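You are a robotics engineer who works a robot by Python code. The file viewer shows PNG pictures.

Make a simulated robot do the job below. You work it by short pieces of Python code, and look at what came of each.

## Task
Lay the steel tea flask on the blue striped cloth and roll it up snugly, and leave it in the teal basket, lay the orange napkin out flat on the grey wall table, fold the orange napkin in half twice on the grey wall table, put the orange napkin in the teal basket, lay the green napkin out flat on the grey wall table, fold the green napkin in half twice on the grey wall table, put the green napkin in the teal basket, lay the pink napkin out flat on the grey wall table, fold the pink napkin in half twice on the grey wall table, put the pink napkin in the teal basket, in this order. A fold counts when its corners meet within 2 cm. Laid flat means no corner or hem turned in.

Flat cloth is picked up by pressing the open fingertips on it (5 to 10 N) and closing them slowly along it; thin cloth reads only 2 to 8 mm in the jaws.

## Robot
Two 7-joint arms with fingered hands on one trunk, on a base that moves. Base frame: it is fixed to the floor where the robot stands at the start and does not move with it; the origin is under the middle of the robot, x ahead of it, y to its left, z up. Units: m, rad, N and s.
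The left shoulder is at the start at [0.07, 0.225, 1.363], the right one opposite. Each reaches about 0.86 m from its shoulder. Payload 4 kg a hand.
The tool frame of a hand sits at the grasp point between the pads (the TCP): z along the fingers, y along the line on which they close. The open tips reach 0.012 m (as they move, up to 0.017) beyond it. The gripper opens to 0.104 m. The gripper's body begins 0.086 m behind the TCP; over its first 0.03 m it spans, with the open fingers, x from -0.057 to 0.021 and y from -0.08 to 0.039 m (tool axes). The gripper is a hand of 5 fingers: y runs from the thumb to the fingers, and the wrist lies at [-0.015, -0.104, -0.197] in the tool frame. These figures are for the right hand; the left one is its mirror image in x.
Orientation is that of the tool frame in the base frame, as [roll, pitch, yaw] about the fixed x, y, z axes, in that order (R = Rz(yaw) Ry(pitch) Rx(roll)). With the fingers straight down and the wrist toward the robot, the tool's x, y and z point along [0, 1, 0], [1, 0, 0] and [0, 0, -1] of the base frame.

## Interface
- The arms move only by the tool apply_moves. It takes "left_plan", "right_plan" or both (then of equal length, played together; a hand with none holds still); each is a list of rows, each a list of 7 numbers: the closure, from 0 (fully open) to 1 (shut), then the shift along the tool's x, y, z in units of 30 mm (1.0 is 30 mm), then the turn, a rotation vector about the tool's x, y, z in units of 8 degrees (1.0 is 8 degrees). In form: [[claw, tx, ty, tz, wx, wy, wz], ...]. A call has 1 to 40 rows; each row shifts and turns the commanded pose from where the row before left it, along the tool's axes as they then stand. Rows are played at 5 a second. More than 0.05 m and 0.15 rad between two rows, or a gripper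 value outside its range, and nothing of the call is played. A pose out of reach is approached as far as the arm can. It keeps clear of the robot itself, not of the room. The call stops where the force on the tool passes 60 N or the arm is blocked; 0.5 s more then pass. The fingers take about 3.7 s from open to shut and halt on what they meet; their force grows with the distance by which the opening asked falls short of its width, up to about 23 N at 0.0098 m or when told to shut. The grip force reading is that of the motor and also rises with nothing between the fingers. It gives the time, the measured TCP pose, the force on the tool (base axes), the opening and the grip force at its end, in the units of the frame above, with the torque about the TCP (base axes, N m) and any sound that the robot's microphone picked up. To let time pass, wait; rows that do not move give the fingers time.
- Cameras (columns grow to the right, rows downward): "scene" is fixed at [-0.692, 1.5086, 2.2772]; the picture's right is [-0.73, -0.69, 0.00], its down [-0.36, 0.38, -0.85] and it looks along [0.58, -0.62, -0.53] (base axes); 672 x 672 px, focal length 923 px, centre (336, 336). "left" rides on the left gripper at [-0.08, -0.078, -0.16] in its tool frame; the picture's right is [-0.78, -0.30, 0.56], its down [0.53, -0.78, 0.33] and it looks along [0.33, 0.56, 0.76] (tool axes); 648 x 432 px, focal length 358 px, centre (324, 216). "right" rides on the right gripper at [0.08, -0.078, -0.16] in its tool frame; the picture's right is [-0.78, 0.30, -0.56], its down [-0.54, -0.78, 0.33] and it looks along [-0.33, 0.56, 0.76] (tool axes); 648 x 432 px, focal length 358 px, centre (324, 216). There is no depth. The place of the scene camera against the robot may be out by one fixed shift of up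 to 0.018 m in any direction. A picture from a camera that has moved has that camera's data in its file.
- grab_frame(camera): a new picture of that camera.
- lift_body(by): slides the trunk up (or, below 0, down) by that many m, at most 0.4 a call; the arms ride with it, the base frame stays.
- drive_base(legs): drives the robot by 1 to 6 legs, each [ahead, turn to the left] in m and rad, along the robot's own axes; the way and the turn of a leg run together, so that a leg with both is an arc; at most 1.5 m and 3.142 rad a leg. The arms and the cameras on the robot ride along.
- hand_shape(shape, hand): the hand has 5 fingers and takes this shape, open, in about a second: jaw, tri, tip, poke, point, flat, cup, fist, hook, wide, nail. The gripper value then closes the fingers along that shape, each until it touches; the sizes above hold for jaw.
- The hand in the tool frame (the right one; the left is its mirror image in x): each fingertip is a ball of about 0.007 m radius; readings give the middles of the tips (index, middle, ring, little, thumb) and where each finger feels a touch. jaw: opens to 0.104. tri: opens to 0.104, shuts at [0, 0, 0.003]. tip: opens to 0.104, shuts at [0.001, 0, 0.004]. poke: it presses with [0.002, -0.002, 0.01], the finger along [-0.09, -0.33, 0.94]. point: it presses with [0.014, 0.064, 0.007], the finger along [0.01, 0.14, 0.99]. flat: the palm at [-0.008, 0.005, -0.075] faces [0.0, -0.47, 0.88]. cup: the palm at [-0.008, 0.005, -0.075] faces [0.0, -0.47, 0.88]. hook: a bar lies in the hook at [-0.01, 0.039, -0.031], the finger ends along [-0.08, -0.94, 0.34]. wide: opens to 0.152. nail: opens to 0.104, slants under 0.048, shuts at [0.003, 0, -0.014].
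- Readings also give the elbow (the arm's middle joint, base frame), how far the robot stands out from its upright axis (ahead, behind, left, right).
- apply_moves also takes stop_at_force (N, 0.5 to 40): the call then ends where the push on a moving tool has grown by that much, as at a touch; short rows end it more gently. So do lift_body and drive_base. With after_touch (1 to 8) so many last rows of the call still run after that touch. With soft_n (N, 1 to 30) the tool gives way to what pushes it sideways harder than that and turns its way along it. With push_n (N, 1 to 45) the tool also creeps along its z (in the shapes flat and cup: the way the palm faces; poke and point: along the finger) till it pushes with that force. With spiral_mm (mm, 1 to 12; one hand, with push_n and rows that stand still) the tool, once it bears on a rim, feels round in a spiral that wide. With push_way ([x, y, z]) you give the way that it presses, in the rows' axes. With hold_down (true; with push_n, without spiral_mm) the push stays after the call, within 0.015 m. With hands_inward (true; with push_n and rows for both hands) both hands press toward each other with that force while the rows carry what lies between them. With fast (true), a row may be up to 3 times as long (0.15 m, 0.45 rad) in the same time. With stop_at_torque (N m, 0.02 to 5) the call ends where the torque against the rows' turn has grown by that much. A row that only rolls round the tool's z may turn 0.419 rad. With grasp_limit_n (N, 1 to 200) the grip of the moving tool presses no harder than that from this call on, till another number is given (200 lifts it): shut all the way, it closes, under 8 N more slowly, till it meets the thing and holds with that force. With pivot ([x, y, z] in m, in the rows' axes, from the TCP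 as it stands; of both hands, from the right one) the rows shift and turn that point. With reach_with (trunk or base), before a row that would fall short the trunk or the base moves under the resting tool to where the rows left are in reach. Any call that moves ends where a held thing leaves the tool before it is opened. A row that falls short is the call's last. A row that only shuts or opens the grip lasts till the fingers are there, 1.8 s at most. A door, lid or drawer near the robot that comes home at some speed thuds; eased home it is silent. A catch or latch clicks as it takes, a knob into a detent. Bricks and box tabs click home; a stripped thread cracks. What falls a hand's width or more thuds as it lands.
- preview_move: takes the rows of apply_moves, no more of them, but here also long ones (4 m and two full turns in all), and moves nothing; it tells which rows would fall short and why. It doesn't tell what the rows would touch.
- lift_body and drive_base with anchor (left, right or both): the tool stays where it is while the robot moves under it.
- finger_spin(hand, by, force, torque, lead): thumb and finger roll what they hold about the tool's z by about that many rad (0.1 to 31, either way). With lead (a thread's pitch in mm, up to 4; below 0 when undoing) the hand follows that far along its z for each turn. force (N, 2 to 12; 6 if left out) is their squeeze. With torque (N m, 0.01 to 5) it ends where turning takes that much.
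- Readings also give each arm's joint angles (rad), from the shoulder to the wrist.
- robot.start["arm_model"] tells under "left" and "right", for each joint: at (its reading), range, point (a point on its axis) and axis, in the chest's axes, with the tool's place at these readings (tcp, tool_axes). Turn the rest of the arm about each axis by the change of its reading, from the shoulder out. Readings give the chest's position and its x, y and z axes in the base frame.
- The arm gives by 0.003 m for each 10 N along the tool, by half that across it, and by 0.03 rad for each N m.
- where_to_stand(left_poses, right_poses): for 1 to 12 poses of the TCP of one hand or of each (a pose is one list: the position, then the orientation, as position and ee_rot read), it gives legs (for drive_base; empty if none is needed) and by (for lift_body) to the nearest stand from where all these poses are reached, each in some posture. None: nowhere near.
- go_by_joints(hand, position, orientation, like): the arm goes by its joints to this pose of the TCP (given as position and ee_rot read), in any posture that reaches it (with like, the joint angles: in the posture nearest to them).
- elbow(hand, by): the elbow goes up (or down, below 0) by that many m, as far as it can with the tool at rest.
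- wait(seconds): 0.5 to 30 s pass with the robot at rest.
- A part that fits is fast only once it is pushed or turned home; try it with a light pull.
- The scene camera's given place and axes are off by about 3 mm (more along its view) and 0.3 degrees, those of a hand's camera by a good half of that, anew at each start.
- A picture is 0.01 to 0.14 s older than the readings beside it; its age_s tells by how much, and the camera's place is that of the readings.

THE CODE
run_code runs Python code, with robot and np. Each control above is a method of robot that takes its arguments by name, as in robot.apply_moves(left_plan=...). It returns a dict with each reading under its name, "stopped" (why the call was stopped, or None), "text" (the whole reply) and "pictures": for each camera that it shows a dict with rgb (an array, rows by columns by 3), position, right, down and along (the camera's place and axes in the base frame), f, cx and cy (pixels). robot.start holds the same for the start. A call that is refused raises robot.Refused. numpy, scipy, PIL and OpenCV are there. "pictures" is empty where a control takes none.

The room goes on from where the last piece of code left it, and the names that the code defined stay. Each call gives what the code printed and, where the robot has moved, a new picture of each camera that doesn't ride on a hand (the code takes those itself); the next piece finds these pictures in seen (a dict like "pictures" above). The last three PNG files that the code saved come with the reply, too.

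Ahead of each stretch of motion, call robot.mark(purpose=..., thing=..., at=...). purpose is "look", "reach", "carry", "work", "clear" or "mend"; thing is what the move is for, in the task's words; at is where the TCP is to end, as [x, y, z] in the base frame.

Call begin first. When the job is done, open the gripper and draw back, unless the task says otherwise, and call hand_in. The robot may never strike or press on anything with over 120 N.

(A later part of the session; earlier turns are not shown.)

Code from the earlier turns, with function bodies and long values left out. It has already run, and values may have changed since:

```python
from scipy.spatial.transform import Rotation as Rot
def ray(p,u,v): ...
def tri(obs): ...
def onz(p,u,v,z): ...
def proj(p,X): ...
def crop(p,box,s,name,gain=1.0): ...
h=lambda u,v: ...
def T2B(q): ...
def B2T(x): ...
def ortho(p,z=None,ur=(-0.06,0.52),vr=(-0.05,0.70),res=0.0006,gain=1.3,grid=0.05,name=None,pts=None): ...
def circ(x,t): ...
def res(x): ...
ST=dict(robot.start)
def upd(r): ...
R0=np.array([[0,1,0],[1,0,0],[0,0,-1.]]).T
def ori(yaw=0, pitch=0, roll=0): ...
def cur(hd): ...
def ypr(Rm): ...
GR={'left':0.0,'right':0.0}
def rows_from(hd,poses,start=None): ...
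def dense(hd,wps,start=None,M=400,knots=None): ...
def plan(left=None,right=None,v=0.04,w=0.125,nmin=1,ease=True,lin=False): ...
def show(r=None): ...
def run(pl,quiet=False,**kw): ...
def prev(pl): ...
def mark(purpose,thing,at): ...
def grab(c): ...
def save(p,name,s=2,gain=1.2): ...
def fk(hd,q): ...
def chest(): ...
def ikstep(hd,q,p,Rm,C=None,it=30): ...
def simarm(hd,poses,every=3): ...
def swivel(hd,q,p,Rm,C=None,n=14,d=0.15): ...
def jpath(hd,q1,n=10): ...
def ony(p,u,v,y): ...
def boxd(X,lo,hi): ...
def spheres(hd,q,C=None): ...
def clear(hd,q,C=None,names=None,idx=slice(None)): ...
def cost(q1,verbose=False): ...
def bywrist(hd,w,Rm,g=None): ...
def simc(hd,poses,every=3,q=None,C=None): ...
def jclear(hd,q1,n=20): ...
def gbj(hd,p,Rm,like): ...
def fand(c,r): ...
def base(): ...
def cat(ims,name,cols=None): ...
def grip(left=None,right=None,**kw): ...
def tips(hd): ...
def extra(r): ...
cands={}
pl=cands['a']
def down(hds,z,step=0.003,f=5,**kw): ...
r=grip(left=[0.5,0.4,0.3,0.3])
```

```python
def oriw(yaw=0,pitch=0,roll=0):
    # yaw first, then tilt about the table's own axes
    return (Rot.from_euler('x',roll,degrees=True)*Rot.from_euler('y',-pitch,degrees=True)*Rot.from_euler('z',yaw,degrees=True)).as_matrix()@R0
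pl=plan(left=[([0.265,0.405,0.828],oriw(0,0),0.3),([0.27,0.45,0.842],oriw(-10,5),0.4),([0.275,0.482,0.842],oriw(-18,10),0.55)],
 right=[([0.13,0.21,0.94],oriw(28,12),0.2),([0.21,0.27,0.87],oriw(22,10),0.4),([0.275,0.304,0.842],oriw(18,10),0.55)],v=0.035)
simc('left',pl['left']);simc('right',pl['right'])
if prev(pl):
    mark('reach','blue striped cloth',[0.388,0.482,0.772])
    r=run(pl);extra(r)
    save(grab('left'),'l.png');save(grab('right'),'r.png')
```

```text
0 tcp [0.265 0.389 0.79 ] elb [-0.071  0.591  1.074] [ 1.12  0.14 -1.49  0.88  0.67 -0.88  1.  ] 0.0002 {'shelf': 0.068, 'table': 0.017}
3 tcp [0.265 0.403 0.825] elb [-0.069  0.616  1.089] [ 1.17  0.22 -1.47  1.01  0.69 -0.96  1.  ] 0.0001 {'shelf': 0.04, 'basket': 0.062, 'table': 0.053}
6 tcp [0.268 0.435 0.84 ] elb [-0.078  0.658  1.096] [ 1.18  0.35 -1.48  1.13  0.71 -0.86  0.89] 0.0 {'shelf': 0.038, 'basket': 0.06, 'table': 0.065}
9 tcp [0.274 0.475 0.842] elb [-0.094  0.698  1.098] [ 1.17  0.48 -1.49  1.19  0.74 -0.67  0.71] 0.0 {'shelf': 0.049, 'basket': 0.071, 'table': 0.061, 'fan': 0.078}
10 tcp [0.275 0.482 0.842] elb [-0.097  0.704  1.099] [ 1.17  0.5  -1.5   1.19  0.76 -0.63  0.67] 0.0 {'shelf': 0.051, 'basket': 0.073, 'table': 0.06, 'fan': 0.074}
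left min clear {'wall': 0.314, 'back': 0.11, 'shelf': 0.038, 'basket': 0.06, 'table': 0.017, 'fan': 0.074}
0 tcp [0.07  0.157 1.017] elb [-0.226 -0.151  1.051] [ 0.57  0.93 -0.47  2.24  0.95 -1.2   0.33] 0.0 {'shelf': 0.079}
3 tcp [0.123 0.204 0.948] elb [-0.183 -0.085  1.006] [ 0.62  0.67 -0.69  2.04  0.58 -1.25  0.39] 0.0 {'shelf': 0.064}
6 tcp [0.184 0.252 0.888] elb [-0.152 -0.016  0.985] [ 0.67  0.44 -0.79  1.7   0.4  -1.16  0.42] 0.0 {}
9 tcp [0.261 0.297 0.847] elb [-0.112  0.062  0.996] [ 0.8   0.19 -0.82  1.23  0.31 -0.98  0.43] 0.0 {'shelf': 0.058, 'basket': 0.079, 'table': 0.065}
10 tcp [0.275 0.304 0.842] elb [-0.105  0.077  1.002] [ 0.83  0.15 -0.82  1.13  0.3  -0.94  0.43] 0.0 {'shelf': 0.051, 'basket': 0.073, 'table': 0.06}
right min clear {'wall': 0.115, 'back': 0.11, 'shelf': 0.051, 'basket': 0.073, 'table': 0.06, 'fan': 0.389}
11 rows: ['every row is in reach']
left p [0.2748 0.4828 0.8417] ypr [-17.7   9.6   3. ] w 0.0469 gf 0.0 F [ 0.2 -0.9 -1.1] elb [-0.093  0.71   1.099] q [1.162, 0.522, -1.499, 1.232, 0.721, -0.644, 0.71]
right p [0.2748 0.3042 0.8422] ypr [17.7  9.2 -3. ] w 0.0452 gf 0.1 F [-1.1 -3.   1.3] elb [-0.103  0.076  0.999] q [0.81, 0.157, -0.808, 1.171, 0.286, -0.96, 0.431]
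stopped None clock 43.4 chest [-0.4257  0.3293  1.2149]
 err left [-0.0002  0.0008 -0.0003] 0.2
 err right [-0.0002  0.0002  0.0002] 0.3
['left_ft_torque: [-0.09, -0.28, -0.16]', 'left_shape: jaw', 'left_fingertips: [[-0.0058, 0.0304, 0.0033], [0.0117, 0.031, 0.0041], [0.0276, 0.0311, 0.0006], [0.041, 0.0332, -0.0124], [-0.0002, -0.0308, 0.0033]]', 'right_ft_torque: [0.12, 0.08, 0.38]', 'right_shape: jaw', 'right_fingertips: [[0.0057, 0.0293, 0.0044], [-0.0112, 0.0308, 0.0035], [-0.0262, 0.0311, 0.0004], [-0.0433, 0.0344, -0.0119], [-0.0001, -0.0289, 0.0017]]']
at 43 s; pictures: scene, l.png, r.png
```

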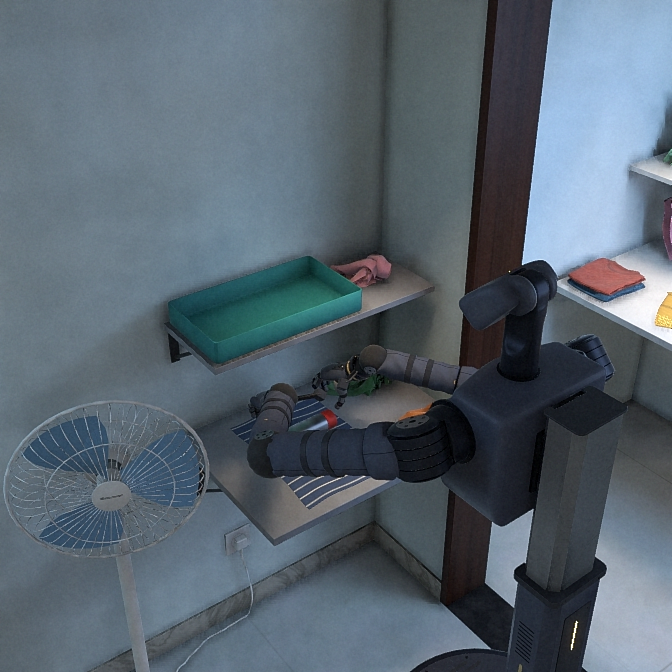

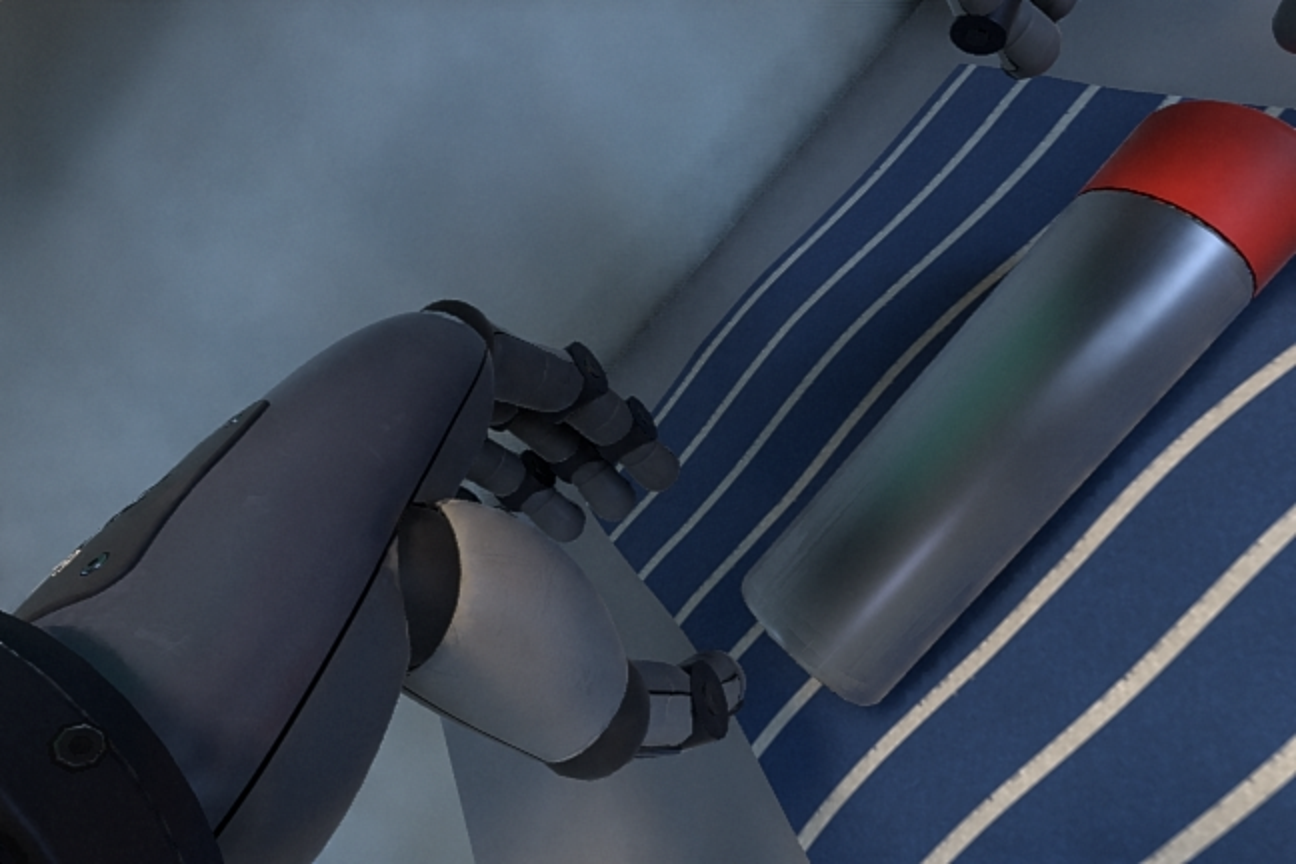

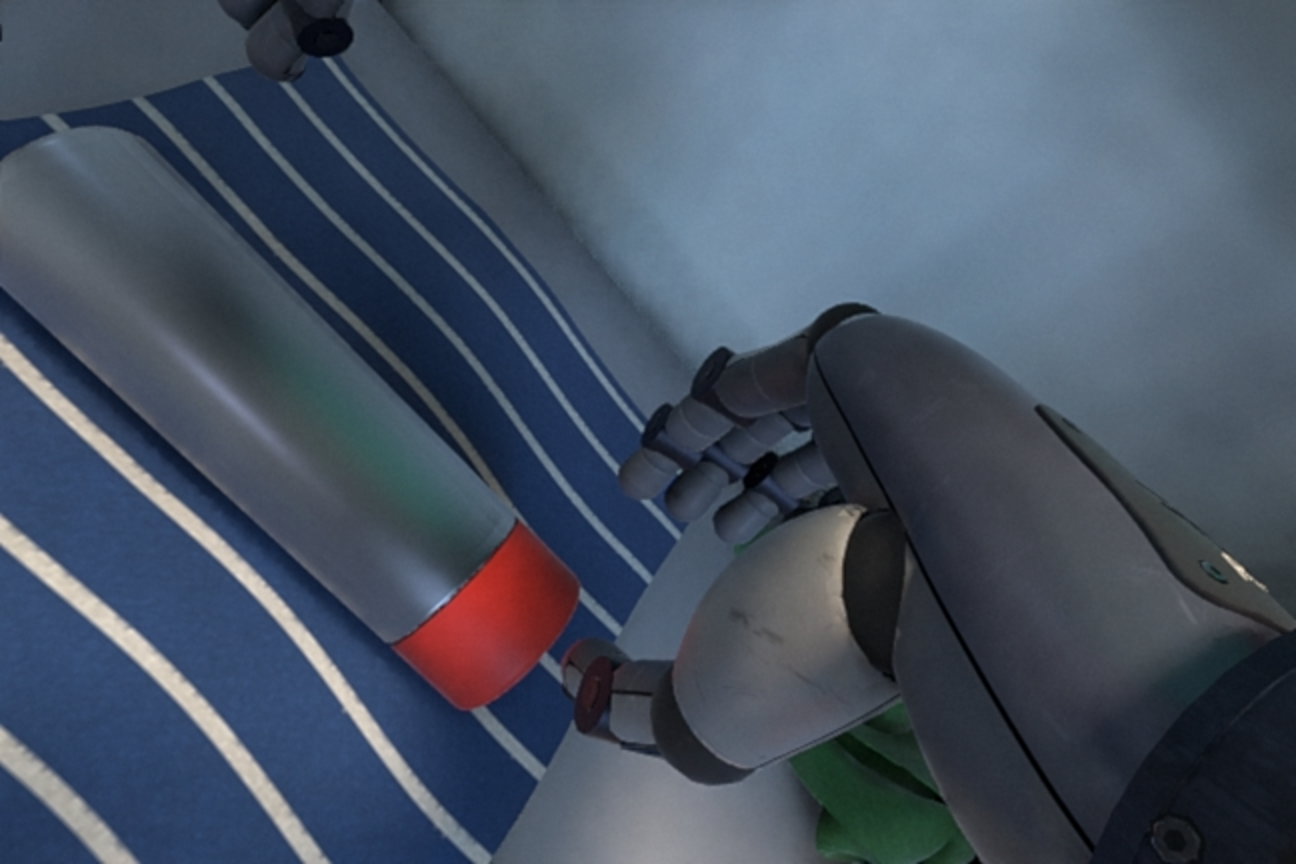

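```python
r=upd(robot.elbow(hand='left',by=-0.12));show()
for hd in('left','right'):
    cp,cR=chest();print(clear(hd,ST[hd+'_joint angles'],(cp+[0.105,0,0],cR)))
r=upd(robot.drive_base(legs=[[0.10,0]]));show();print(base())
ortho(grab('left'),z=0.762,ur=(0.2,0.48),vr=(0.2,0.58),res=0.0005,gain=1.8,grid=0.02,name='oL.png');ortho(grab('right'),z=0.762,ur=(0.2,0.48),vr=(0.2,0.58),res=0.0005,gain=1.8,grid=0.02,name='oR.png')
```

```text
left p [0.275  0.4821 0.8414] ypr [-17.8   9.5   2.9] w 0.0469 gf 0.1 F [ 0.  -0.7 -1.4] elb [-0.141  0.637  0.981] q [0.71, 0.264, -0.562, 1.232, 0.435, -0.942, 0.089]
right p [0.2745 0.304  0.8424] ypr [17.7  9.4 -3. ] w 0.0464 gf 0.0 F [ 0.8 -3.1  1.4] elb [-0.102  0.075  0.997] q [0.808, 0.159, -0.806, 1.176, 0.286, -0.963, 0.433]
stopped None clock 45.1 chest [-0.4257  0.3292  1.2133]
{'wall': 0.435, 'back': 0.011, 'shelf': 0.018, 'basket': 0.041, 'table': 0.062, 'fan': 0.092}
{'wall': 0.092, 'back': 0.011, 'shelf': 0.017, 'basket': 0.04, 'table': 0.063, 'fan': 0.39}
left p [0.3767 0.4843 0.8392] ypr [-17.8   9.4   2.9] w 0.0469 gf 0.1 F [-1.1  0.3 -0.5] elb [-0.042  0.64   0.981] q [0.71, 0.264, -0.565, 1.232, 0.433, -0.942, 0.093]
right p [0.3759 0.3061 0.84  ] ypr [17.7  9.2 -3. ] w 0.0464 gf 0.0 F [-0.6 -1.7  1.2] elb [-0.003  0.076  0.997] q [0.808, 0.159, -0.806, 1.176, 0.286, -0.963, 0.433]
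stopped None clock 46.6 chest [-0.3233  0.3321  1.2132]
(np.float64(-0.3249403086840125), np.float64(0.33146884588500725), np.float64(0.028720603280897206))
at 47 s; pictures: scene, oL.png, oR.png
```

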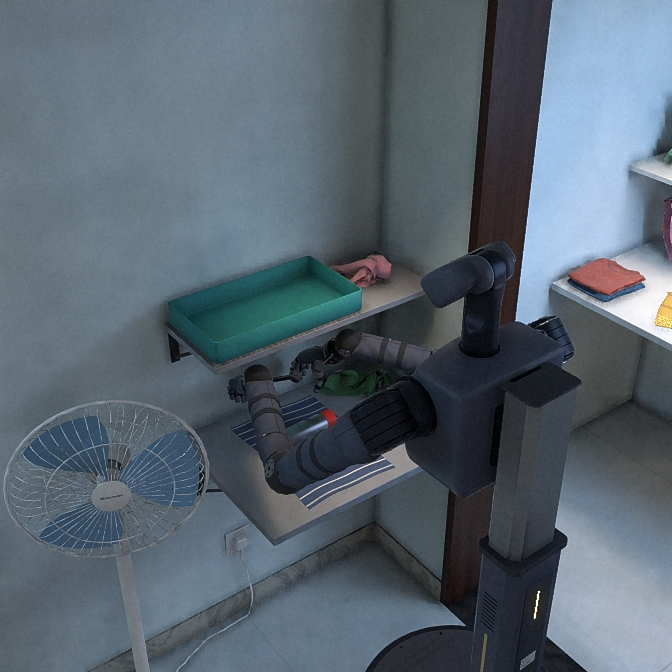

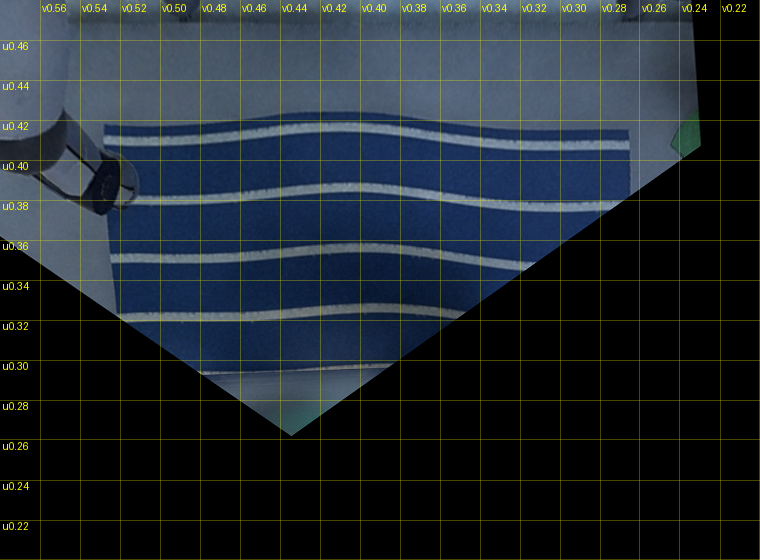

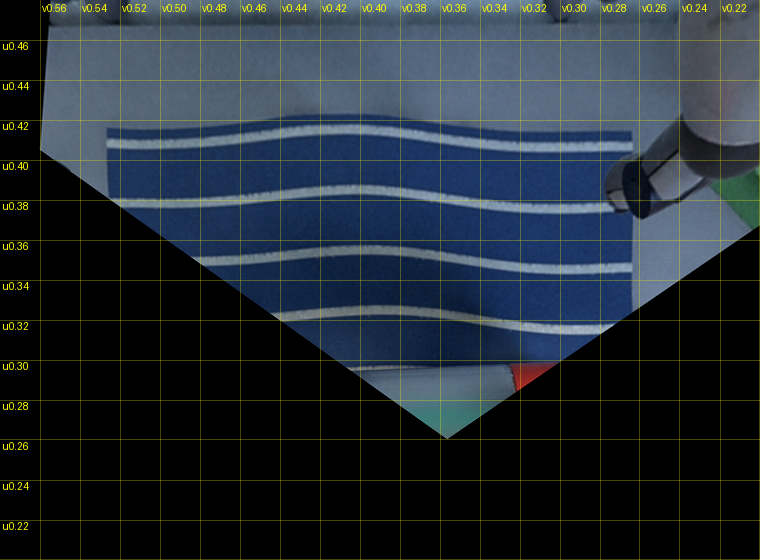

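```python
pl=plan(left=[([0.386,0.485,0.80],oriw(-18,2),0.68),([0.386,0.485,0.779],oriw(-18,0),0.70)],right=[([0.383,0.305,0.80],oriw(18,2),0.68),([0.383,0.305,0.779],oriw(18,0),0.70)],v=0.02)
simc('left',pl['left'],0);simc('right',pl['right'],0)
if prev(pl):
    r=run(pl)
    r=grip(left=[0.7]*4,right=[0.7]*4,push_n=6);extra(r);print(tips('left'),tips('right'))
    save(grab('left'),'l.png',gain=1.6);save(grab('right'),'r.png',gain=1.6)
```

```text
left min clear {'wall': 0.438, 'back': -0.006, 'shelf': 0.025, 'basket': 0.048, 'table': 0.007, 'fan': 0.094}
right min clear {'wall': 0.098, 'back': -0.003, 'shelf': 0.024, 'basket': 0.047, 'table': 0.007, 'fan': 0.387}
5 rows: ['every row is in reach']
left p [0.3839 0.4854 0.7808] ypr [-18.1   0.1   0. ] w 0.0329 gf 0.1 F [-0.5 -0.8  0.2] elb [-0.011  0.607  1.004] q [0.826, 0.162, -0.581, 0.848, 0.545, -0.897, -0.045]
right p [0.3811 0.3055 0.7807] ypr [18.   0.4 -0.2] w 0.031 gf 0.2 F [ 0.6 -1.7  2.6] elb [0.012 0.114 1.014] q [0.883, 0.047, -0.794, 0.805, 0.438, -0.871, 0.281]
stopped None clock 48.1 chest [-0.3265  0.3322  1.2133]
 err left [-0.0021  0.0004  0.0018] 0.1
 err right [-0.0019  0.0005  0.0017] 0.4
left p [0.3843 0.4846 0.7728] ypr [-18.1   0.4   0. ] w 0.0327 gf 5.0 F [-0.9 -0.6  2.3] elb [-0.012  0.604  1.003] q [0.826, 0.154, -0.581, 0.817, 0.546, -0.866, -0.058]
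right p [0.3803 0.3055 0.7772] ypr [18.   0.4 -0.2] w 0.0293 gf 0.2 F [ 1.  -1.7  1.9] elb [0.012 0.115 1.014] q [0.88, 0.044, -0.796, 0.794, 0.436, -0.86, 0.281]
stopped None clock 49.4 chest [-0.3271  0.3321  1.2134]
['left_mean force: [-0.71, -0.06, 0.38]', 'left_ft_torque: [-0.16, -0.31, -0.09]', 'left_shape: jaw', 'left_fingertips: [[-0.0065, 0.0209, 0.0053], [0.0115, 0.0225, 0.0035], [0.0282, 0.0202, 0.0002], [0.0419, 0.0227, -0.0123], [0.0, -0.0233, 0.0029]]', 'right_mean force: [0.58, -1.4, 2.23]', 'right_ft_torque: [0.06, 0.53, 0.36]', 'right_shape: jaw', 'right_fingertips: [[0.0062, 0.0217, 0.004], [-0.0115, 0.0224, 0.0044], [-0.0271, 0.0237, 0.0003], [-0.0427, 0.025, -0.0119], [-0.0004, -0.0242, 0.0027]]']
[[0.4022 0.4719 0.7676]
 [0.4093 0.4885 0.7694]
 [0.4123 0.5051 0.7727]
 [0.4188 0.5174 0.7852]
 [0.3622 0.4918 0.7697]] [[0.3991 0.3181 0.7733]
 [0.4052 0.3015 0.773 ]
 [0.4112 0.287  0.7772]
 [0.4172 0.2726 0.7894]
 [0.3574 0.2976 0.7743]]
at 50 s; pictures: scene, l.png, r.png
```

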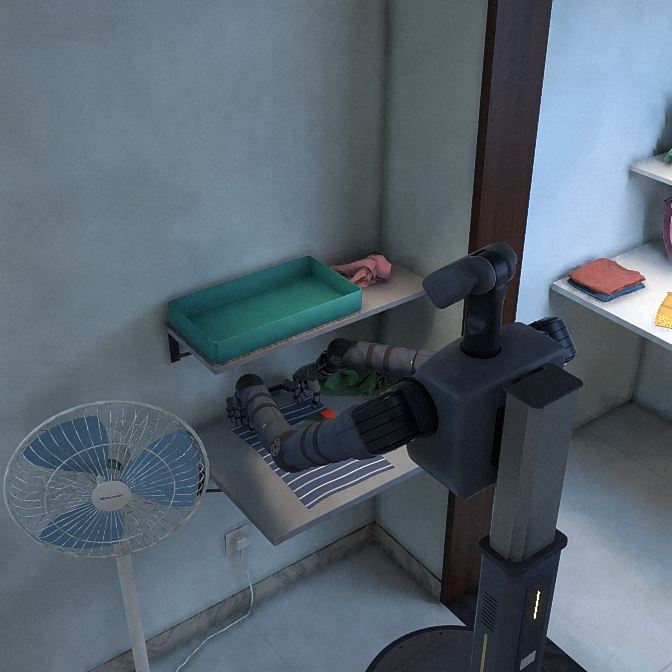

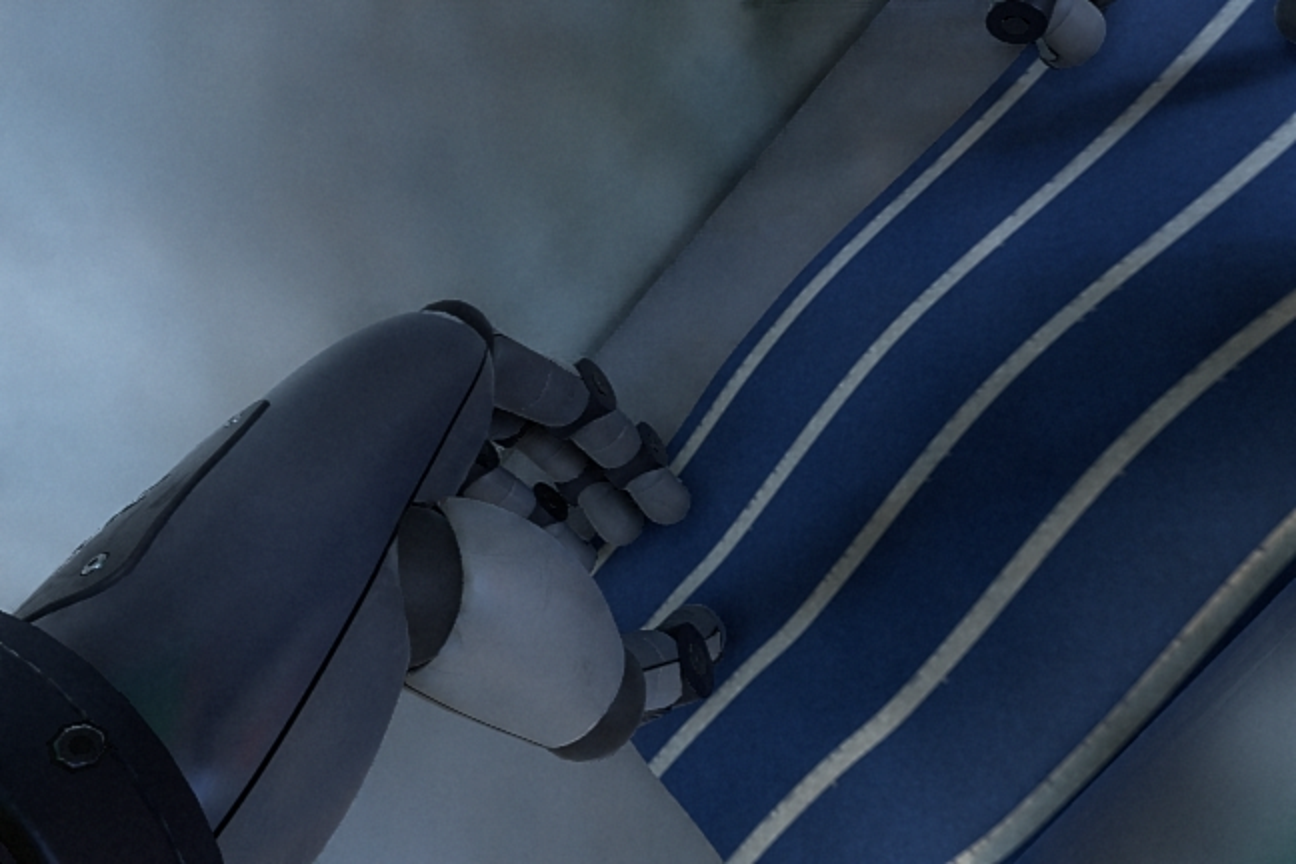

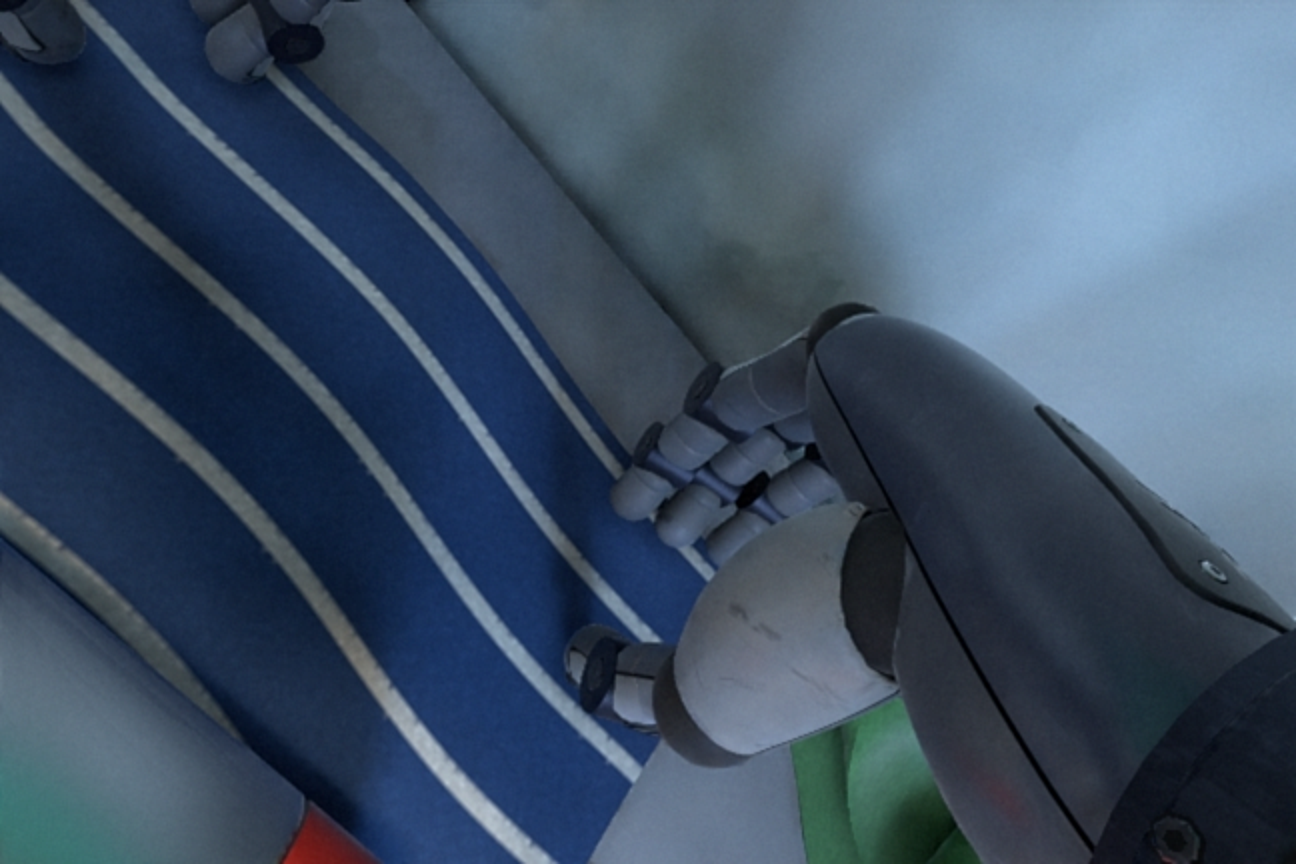

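```python
mark('work','blue striped cloth',[0.375,0.487,0.772])
pl={}
for hd,z in(('left',0.7715),('right',0.7718)):
    p,Q=cur(hd);pl[hd]=[(np.r_[p[:2],z],Q,0.7)]*5
r=run(pl,push_n=7);extra(r)
def closerows(hd,g1=1.0,keep=0,step=0.04,hold=2):
    # keep=-1: thumb stays put, +1: fingers stay put
    g0=GR[hd];n=int(np.ceil((g1-g0)/step-1e-6));d=(g1-g0)/n
    return [[g0+d*(i+1),0,keep*d*0.104/2/0.03,0,0,0,0] for i in range(n)]+[[g1,0,0,0,0,0,0]]*hold
def pinch(hds,push=7,keep=0,step=0.04,hold=2,**kw):
    hds=[hds] if isinstance(hds,str) else hds
    a={hd+'_plan':closerows(hd,1.0,keep[hd] if isinstance(keep,dict) else keep,step,hold) for hd in hds}
    n=max(len(x) for x in a.values())
    for k in a:a[k]=a[k]+[[1,0,0,0,0,0,0]]*(n-len(a[k]))
    if push:kw['push_n']=push
    r=upd(robot.apply_moves(**a,**kw))
    for hd in hds:GR[hd]=1.0
    show();extra(r);return r
if ST['left_ft_force'][2]>3.5 and ST['right_ft_force'][2]>4.5:
    r=pinch(['left','right'],keep=-1)
save(grab('left'),'l.png',gain=1.6);save(grab('right'),'r.png',gain=1.6)
```

```text
left p [0.3837 0.4844 0.7731] ypr [-18.1   0.6   0.1] w 0.0289 gf 0.1 F [0.2 0.4 7.3] elb [-0.012  0.604  1.003] q [0.824, 0.152, -0.579, 0.815, 0.546, -0.862, -0.059]
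right p [0.3803 0.3048 0.7729] ypr [18.   0.4 -0.2] w 0.0319 gf 0.1 F [-0.3 -2.9  6.4] elb [0.013 0.117 1.014] q [0.881, 0.037, -0.794, 0.766, 0.44, -0.841, 0.271]
stopped None clock 51.1 chest [-0.3285  0.3319  1.2133]
 err left [-0.0006 -0.0002  0.0016] 0.3
 err right [ 0.     -0.0007  0.0011] 0.0
['left_mean force: [0.38, 0.1, 7.19]', 'left_ft_torque: [-0.15, -0.2, -0.17]', 'left_shape: jaw', 'left_fingertips: [[-0.0054, 0.0222, 0.0043], [0.0113, 0.0218, 0.0042], [0.0284, 0.023, 0.0001], [0.0425, 0.0253, -0.0123], [-0.0003, -0.0219, 0.0029]]', 'right_mean force: [-0.53, -3.04, 5.86]', 'right_ft_torque: [0.17, 0.22, 0.39]', 'right_shape: jaw', 'right_fingertips: [[0.0065, 0.0223, 0.0029], [-0.0115, 0.0224, 0.0044], [-0.0271, 0.0237, 0.0003], [-0.0427, 0.025, -0.0119], [0.0, -0.0232, 0.0034]]']
left p [0.3683 0.4867 0.7722] ypr [-18.1   0.8  -0.1] w 0.004 gf 23.5 F [-0.5 -5.1  7.8] elb [-0.026  0.617  0.99 ] q [0.764, 0.19, -0.578, 0.93, 0.534, -0.895, -0.024]
right p [0.3658 0.3021 0.7734] ypr [18.1  0.7  0.2] w 0.0 gf 21.1 F [2.4 2.  7.3] elb [0.002 0.103 1.001] q [0.829, 0.082, -0.794, 0.89, 0.421, -0.885, 0.305]
stopped None clock 53.6 chest [-0.3288  0.3315  1.2134]
['left_mean force: [0.52, -3.0, 6.8]', 'left_ft_torque: [-0.08, -0.17, -0.22]', 'left_shape: jaw', 'left_fingertips: [[-0.0041, 0.0085, 0.002], [0.0104, 0.0056, 0.0027], [0.0277, 0.0049, 0.0001], [0.0426, 0.0072, -0.012], [0.0002, 0.0043, -0.0021]]', 'right_mean force: [2.77, 0.51, 7.87]', 'right_ft_torque: [0.07, 0.32, 0.3]', 'right_shape: jaw', 'right_fingertips: [[0.0075, 0.007, 0.005], [-0.011, 0.0018, 0.005], [-0.0273, -0.0005, 0.001], [-0.0421, 0.0017, -0.0116], [-0.0002, -0.0031, 0.0047]]']
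at 55 s; pictures: scene, l.png, r.png
```

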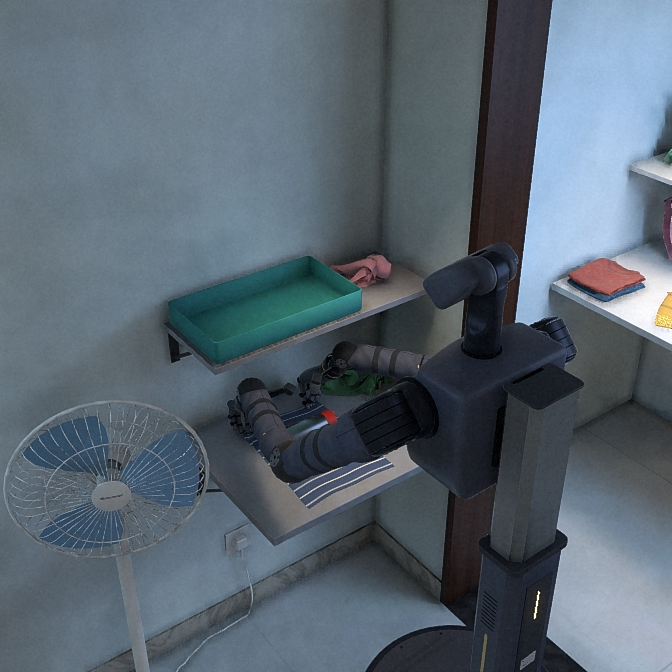

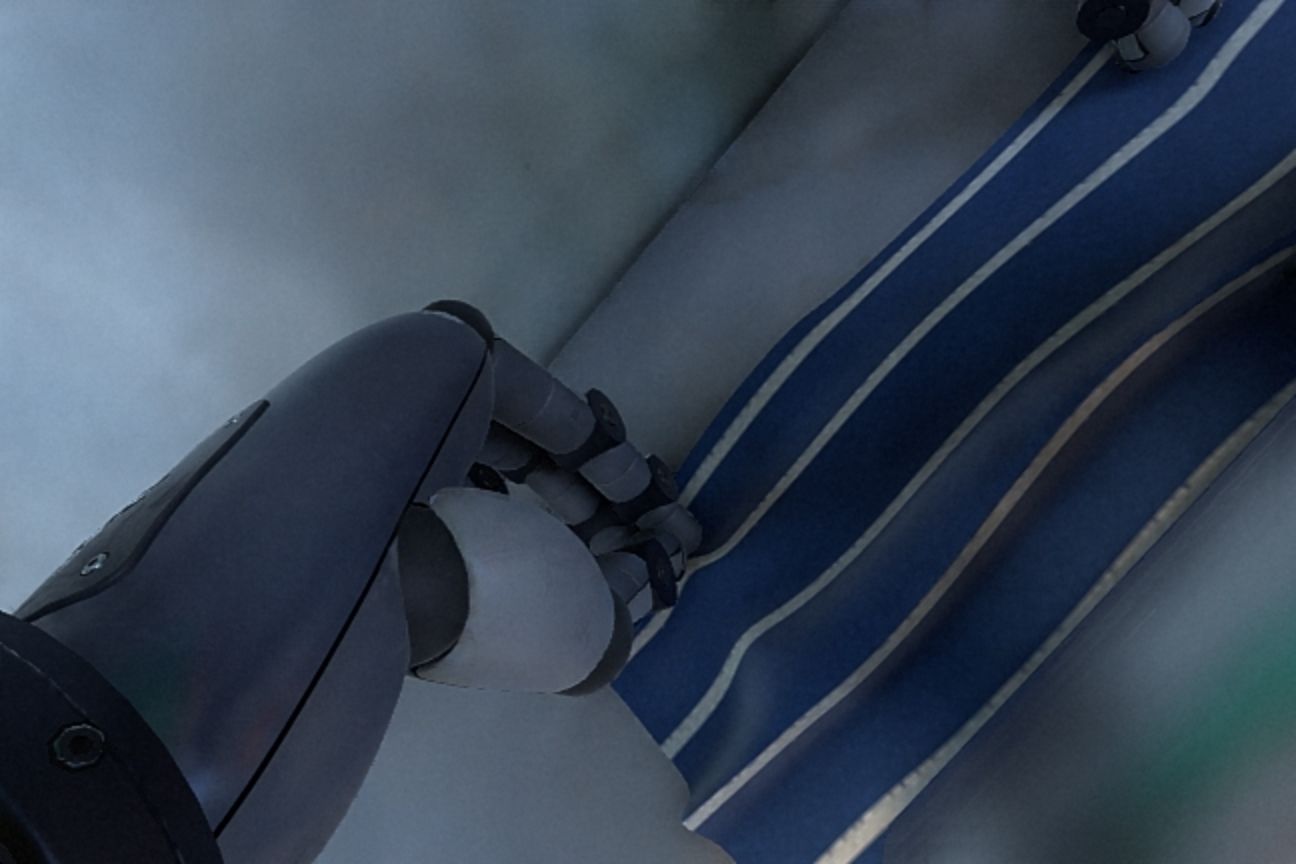

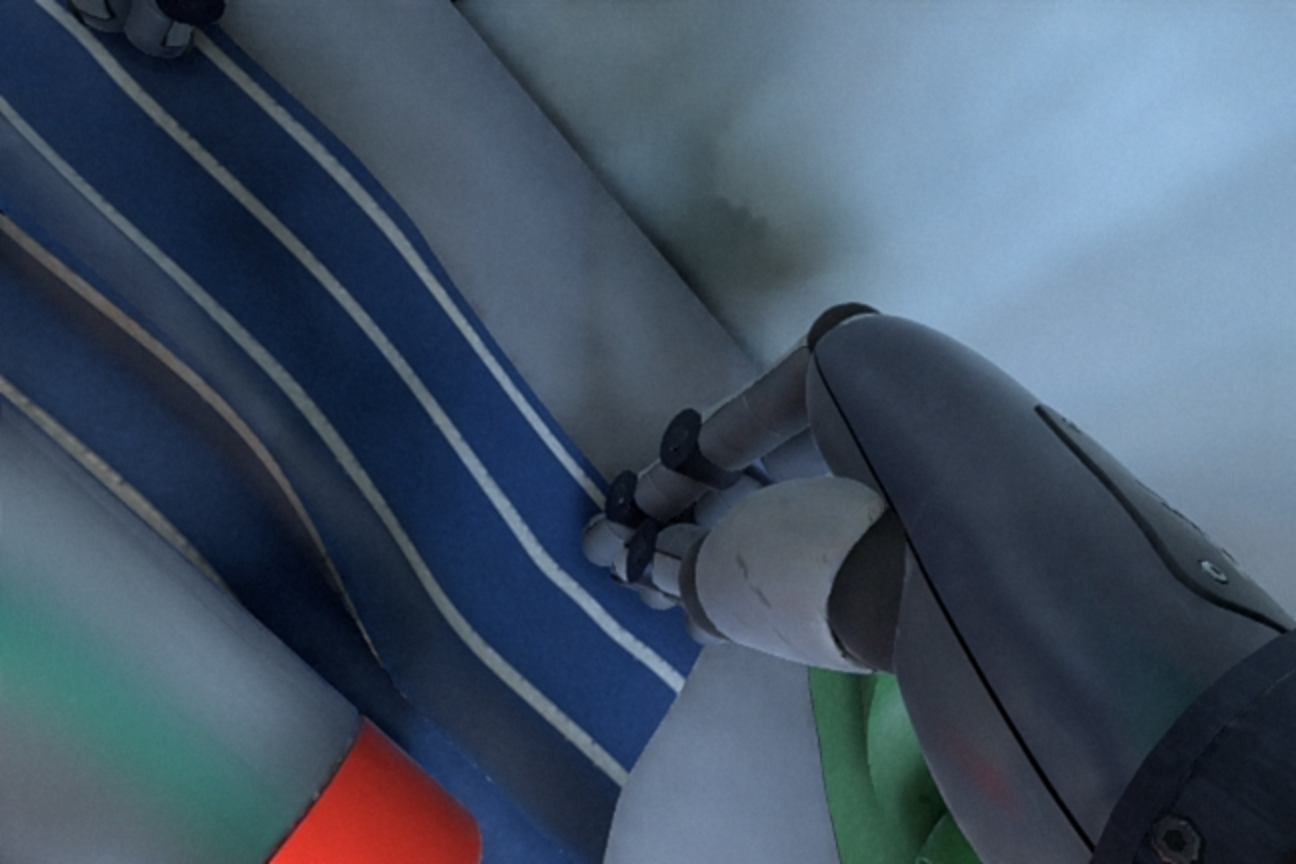

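```python
mark('mend','blue striped cloth',[0.379,0.486,0.772])
pl={}
for hd,yw,pe in(('left',-18,[0.3845,0.484]),('right',18,[0.381,0.305])):
    p,Q=cur(hd);y=oriw(yw,0)[:,1];pe=np.r_[pe,p[2]]
    pl[hd]=[(p+(pe-p)*(i+1)/8,Q,1-0.3*(i+1)/8) for i in range(8)]+[(pe-y*0.0026*(i+1),Q,0.7-0.05*(i+1)) for i in range(2)]+[(pe-y*0.0052,ori(yw,2.3),0.6)]*3
r=run(pl,push_n=6);extra(r);print(tips('left'),tips('right'))
save(grab('left'),'l.png',gain=1.6);save(grab('right'),'r.png',gain=1.6)
```

```text
left p [0.3794 0.4863 0.7732] ypr [-18.1   1.7   0.1] w 0.0409 gf 0.1 F [ 1.3 -3.1  5.3] elb [-0.019  0.61   0.996] q [0.792, 0.171, -0.574, 0.871, 0.536, -0.859, -0.045]
right p [0.3749 0.3026 0.7734] ypr [17.8  1.5  0. ] w 0.0445 gf 0.1 F [-0.3  0.6  9.7] elb [0.005 0.109 1.005] q [0.848, 0.063, -0.791, 0.838, 0.417, -0.85, 0.297]
stopped None clock 59.1 chest [-0.3289  0.3317  1.2133]
 err left [-0.0002  0.0007  0.001 ] 0.6
 err right [-0.0012 -0.0008  0.    ] 0.8
['left_mean force: [0.65, -2.46, 6.11]', 'left_ft_torque: [-0.13, -0.06, -0.15]', 'left_shape: jaw', 'left_fingertips: [[-0.0058, 0.0284, 0.0046], [0.0098, 0.0279, 0.0038], [0.0279, 0.0283, 0.0], [0.0426, 0.0311, -0.0122], [-0.001, -0.0275, 0.0025]]', 'left_touch: [-, -, -, -, [-0.0049, -0.0316, 0.0117]]', 'right_mean force: [0.84, 0.88, 8.4]', 'right_ft_torque: [0.07, 0.83, 0.23]', 'right_shape: jaw', 'right_fingertips: [[0.0063, 0.0279, 0.0038], [-0.011, 0.0278, 0.0039], [-0.0272, 0.0279, 0.0], [-0.0417, 0.0306, -0.0121], [0.0013, -0.0323, 0.0028]]']
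[[0.4047 0.4719 0.7694]
 [0.4091 0.4869 0.7702]
 [0.4149 0.504  0.7741]
 [0.4218 0.5172 0.7864]
 [0.353  0.4938 0.7699]] [[0.3996 0.3172 0.7703]
 [0.4048 0.3007 0.7702]
 [0.4097 0.2852 0.7741]
 [0.4164 0.2721 0.7863]
 [0.3438 0.294  0.7697]]
at 59 s; pictures: scene, l.png, r.png
```

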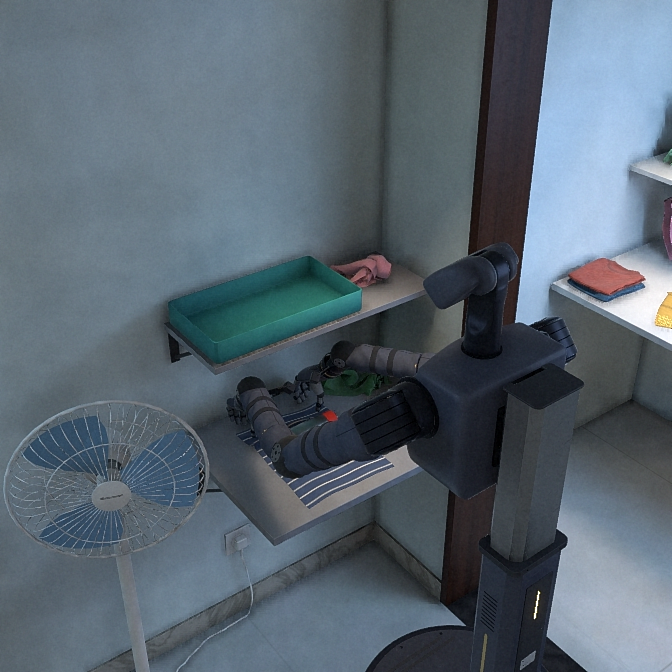

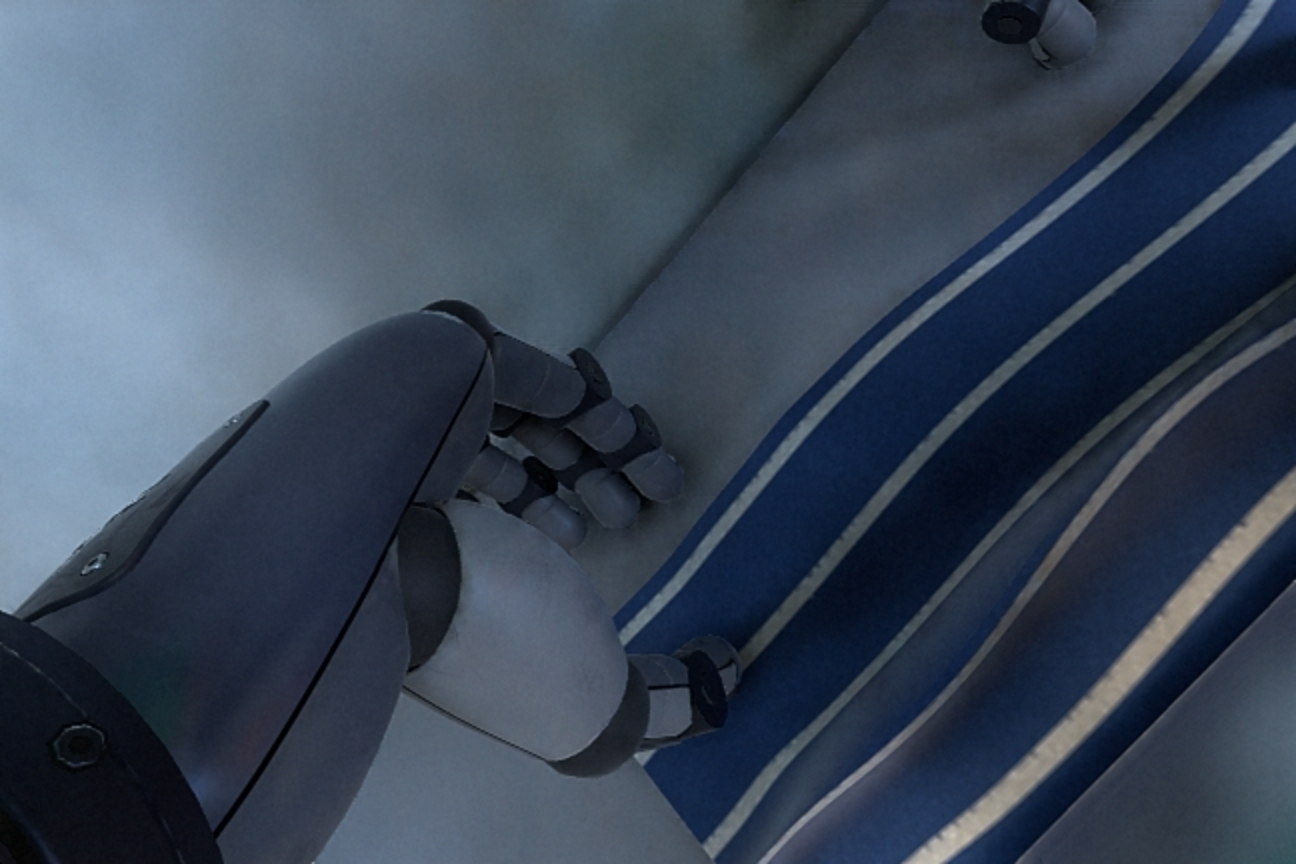

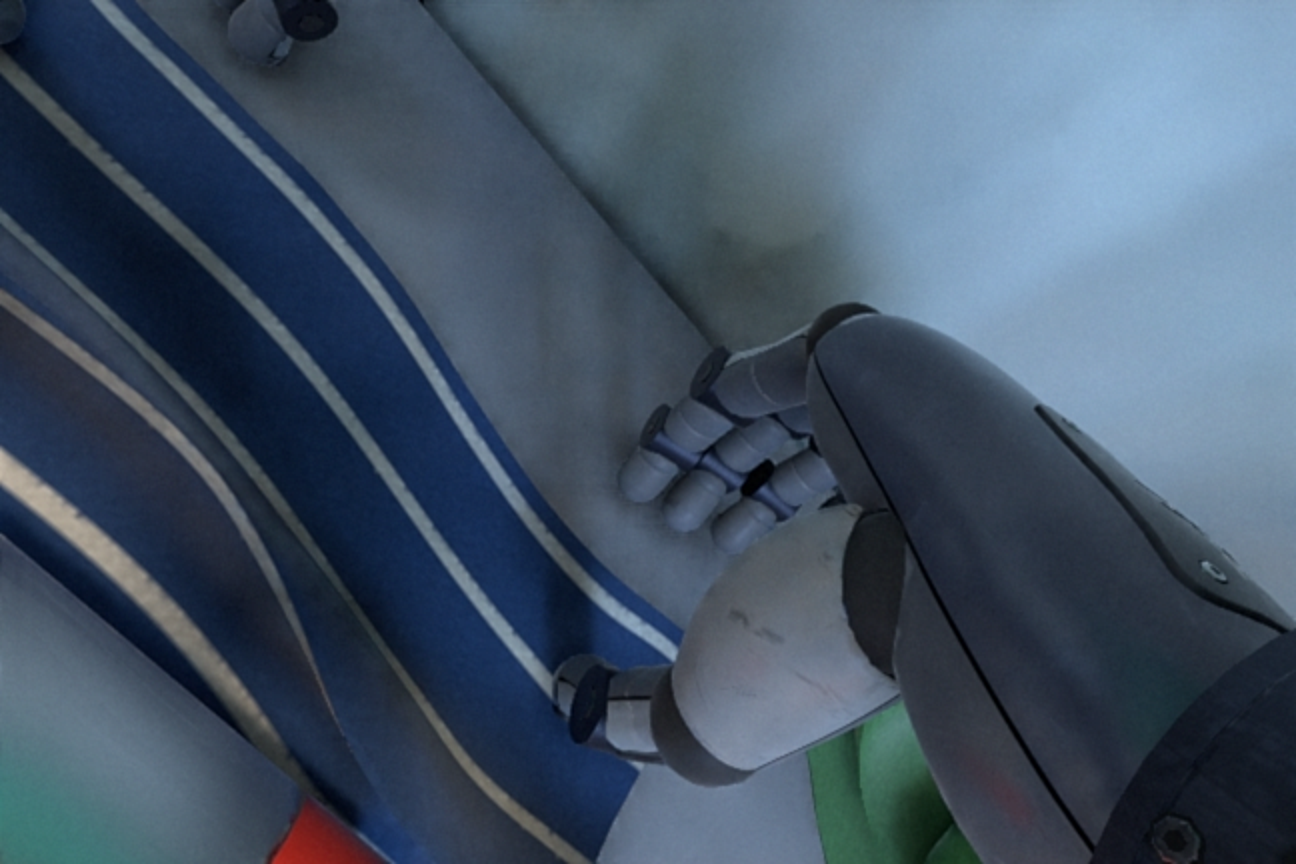

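```python
mark('work','blue striped cloth',[0.398,0.48,0.772])
pl={}
for hd,yw in(('left',-18),('right',18)):
    p,Q=cur(hd);Qn=Q@Rot.from_euler('x',0).as_matrix();Qn=ori(yw,ypr(Q)[1]-2.3);y=ori(yw,0)[:,1]
    pl[hd]=[(p,Qn,0.6)]*3+[(p+y*0.00208*(i+1),Qn,0.6+0.04*(i+1)) for i in range(6)]
r=run(pl,push_n=8);extra(r);print(tips('left'),tips('right'))
save(grab('left'),'l.png',gain=1.6);save(grab('right'),'r.png',gain=1.6)
```

```text
left p [0.3927 0.4836 0.7706] ypr [-17.9  -0.1   0.2] w 0.0163 gf 0.1 F [-1.3 -0.3  7.1] elb [-0.001  0.594  1.014] q [0.869, 0.119, -0.574, 0.709, 0.559, -0.834, -0.096]
right p [0.3874 0.3053 0.7701] ypr [18.2 -0.2 -0.2] w 0.0156 gf 0.1 F [-0.6 -3.4  6.6] elb [0.019 0.128 1.024] q [0.915, 0.002, -0.782, 0.668, 0.464, -0.812, 0.223]
stopped None clock 61.6 chest [-0.3286  0.3316  1.2133]
 err left [ 0.0015  0.0012 -0.0026] 0.6
 err right [ 0.0006 -0.0011 -0.0033] 0.6
['left_ft_torque: [-0.23, -0.54, -0.12]', 'left_shape: jaw', 'left_fingertips: [[-0.0064, 0.0102, 0.0022], [0.0101, 0.014, 0.0015], [0.0275, 0.0119, 0.0002], [0.0421, 0.0154, -0.0122], [-0.0008, -0.0064, 0.0001]]', 'left_touch: [[-0.0094, 0.0093, 0.0103], [0.0064, 0.012, 0.0102], -, -, -]', 'right_ft_torque: [0.14, 0.09, 0.39]', 'right_shape: jaw', 'right_fingertips: [[0.006, 0.0098, 0.0019], [-0.0104, 0.0129, 0.0017], [-0.0278, 0.013, -0.0003], [-0.0429, 0.0148, -0.0115], [0.0018, -0.0043, 0.0004]]', 'right_touch: [[0.0096, 0.0098, 0.0102], [-0.0071, 0.0111, 0.01], -, -, -]']
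[[0.4005 0.4744 0.7684]
 [0.4092 0.4889 0.7691]
 [0.4125 0.5061 0.7705]
 [0.4204 0.5189 0.7829]
 [0.3864 0.4849 0.7705]] [[0.3948 0.3141 0.7681]
 [0.4029 0.2995 0.7684]
 [0.4084 0.283  0.7704]
 [0.4148 0.2692 0.7817]
 [0.3827 0.3057 0.7697]]
at 62 s; pictures: scene, l.png, r.png
```

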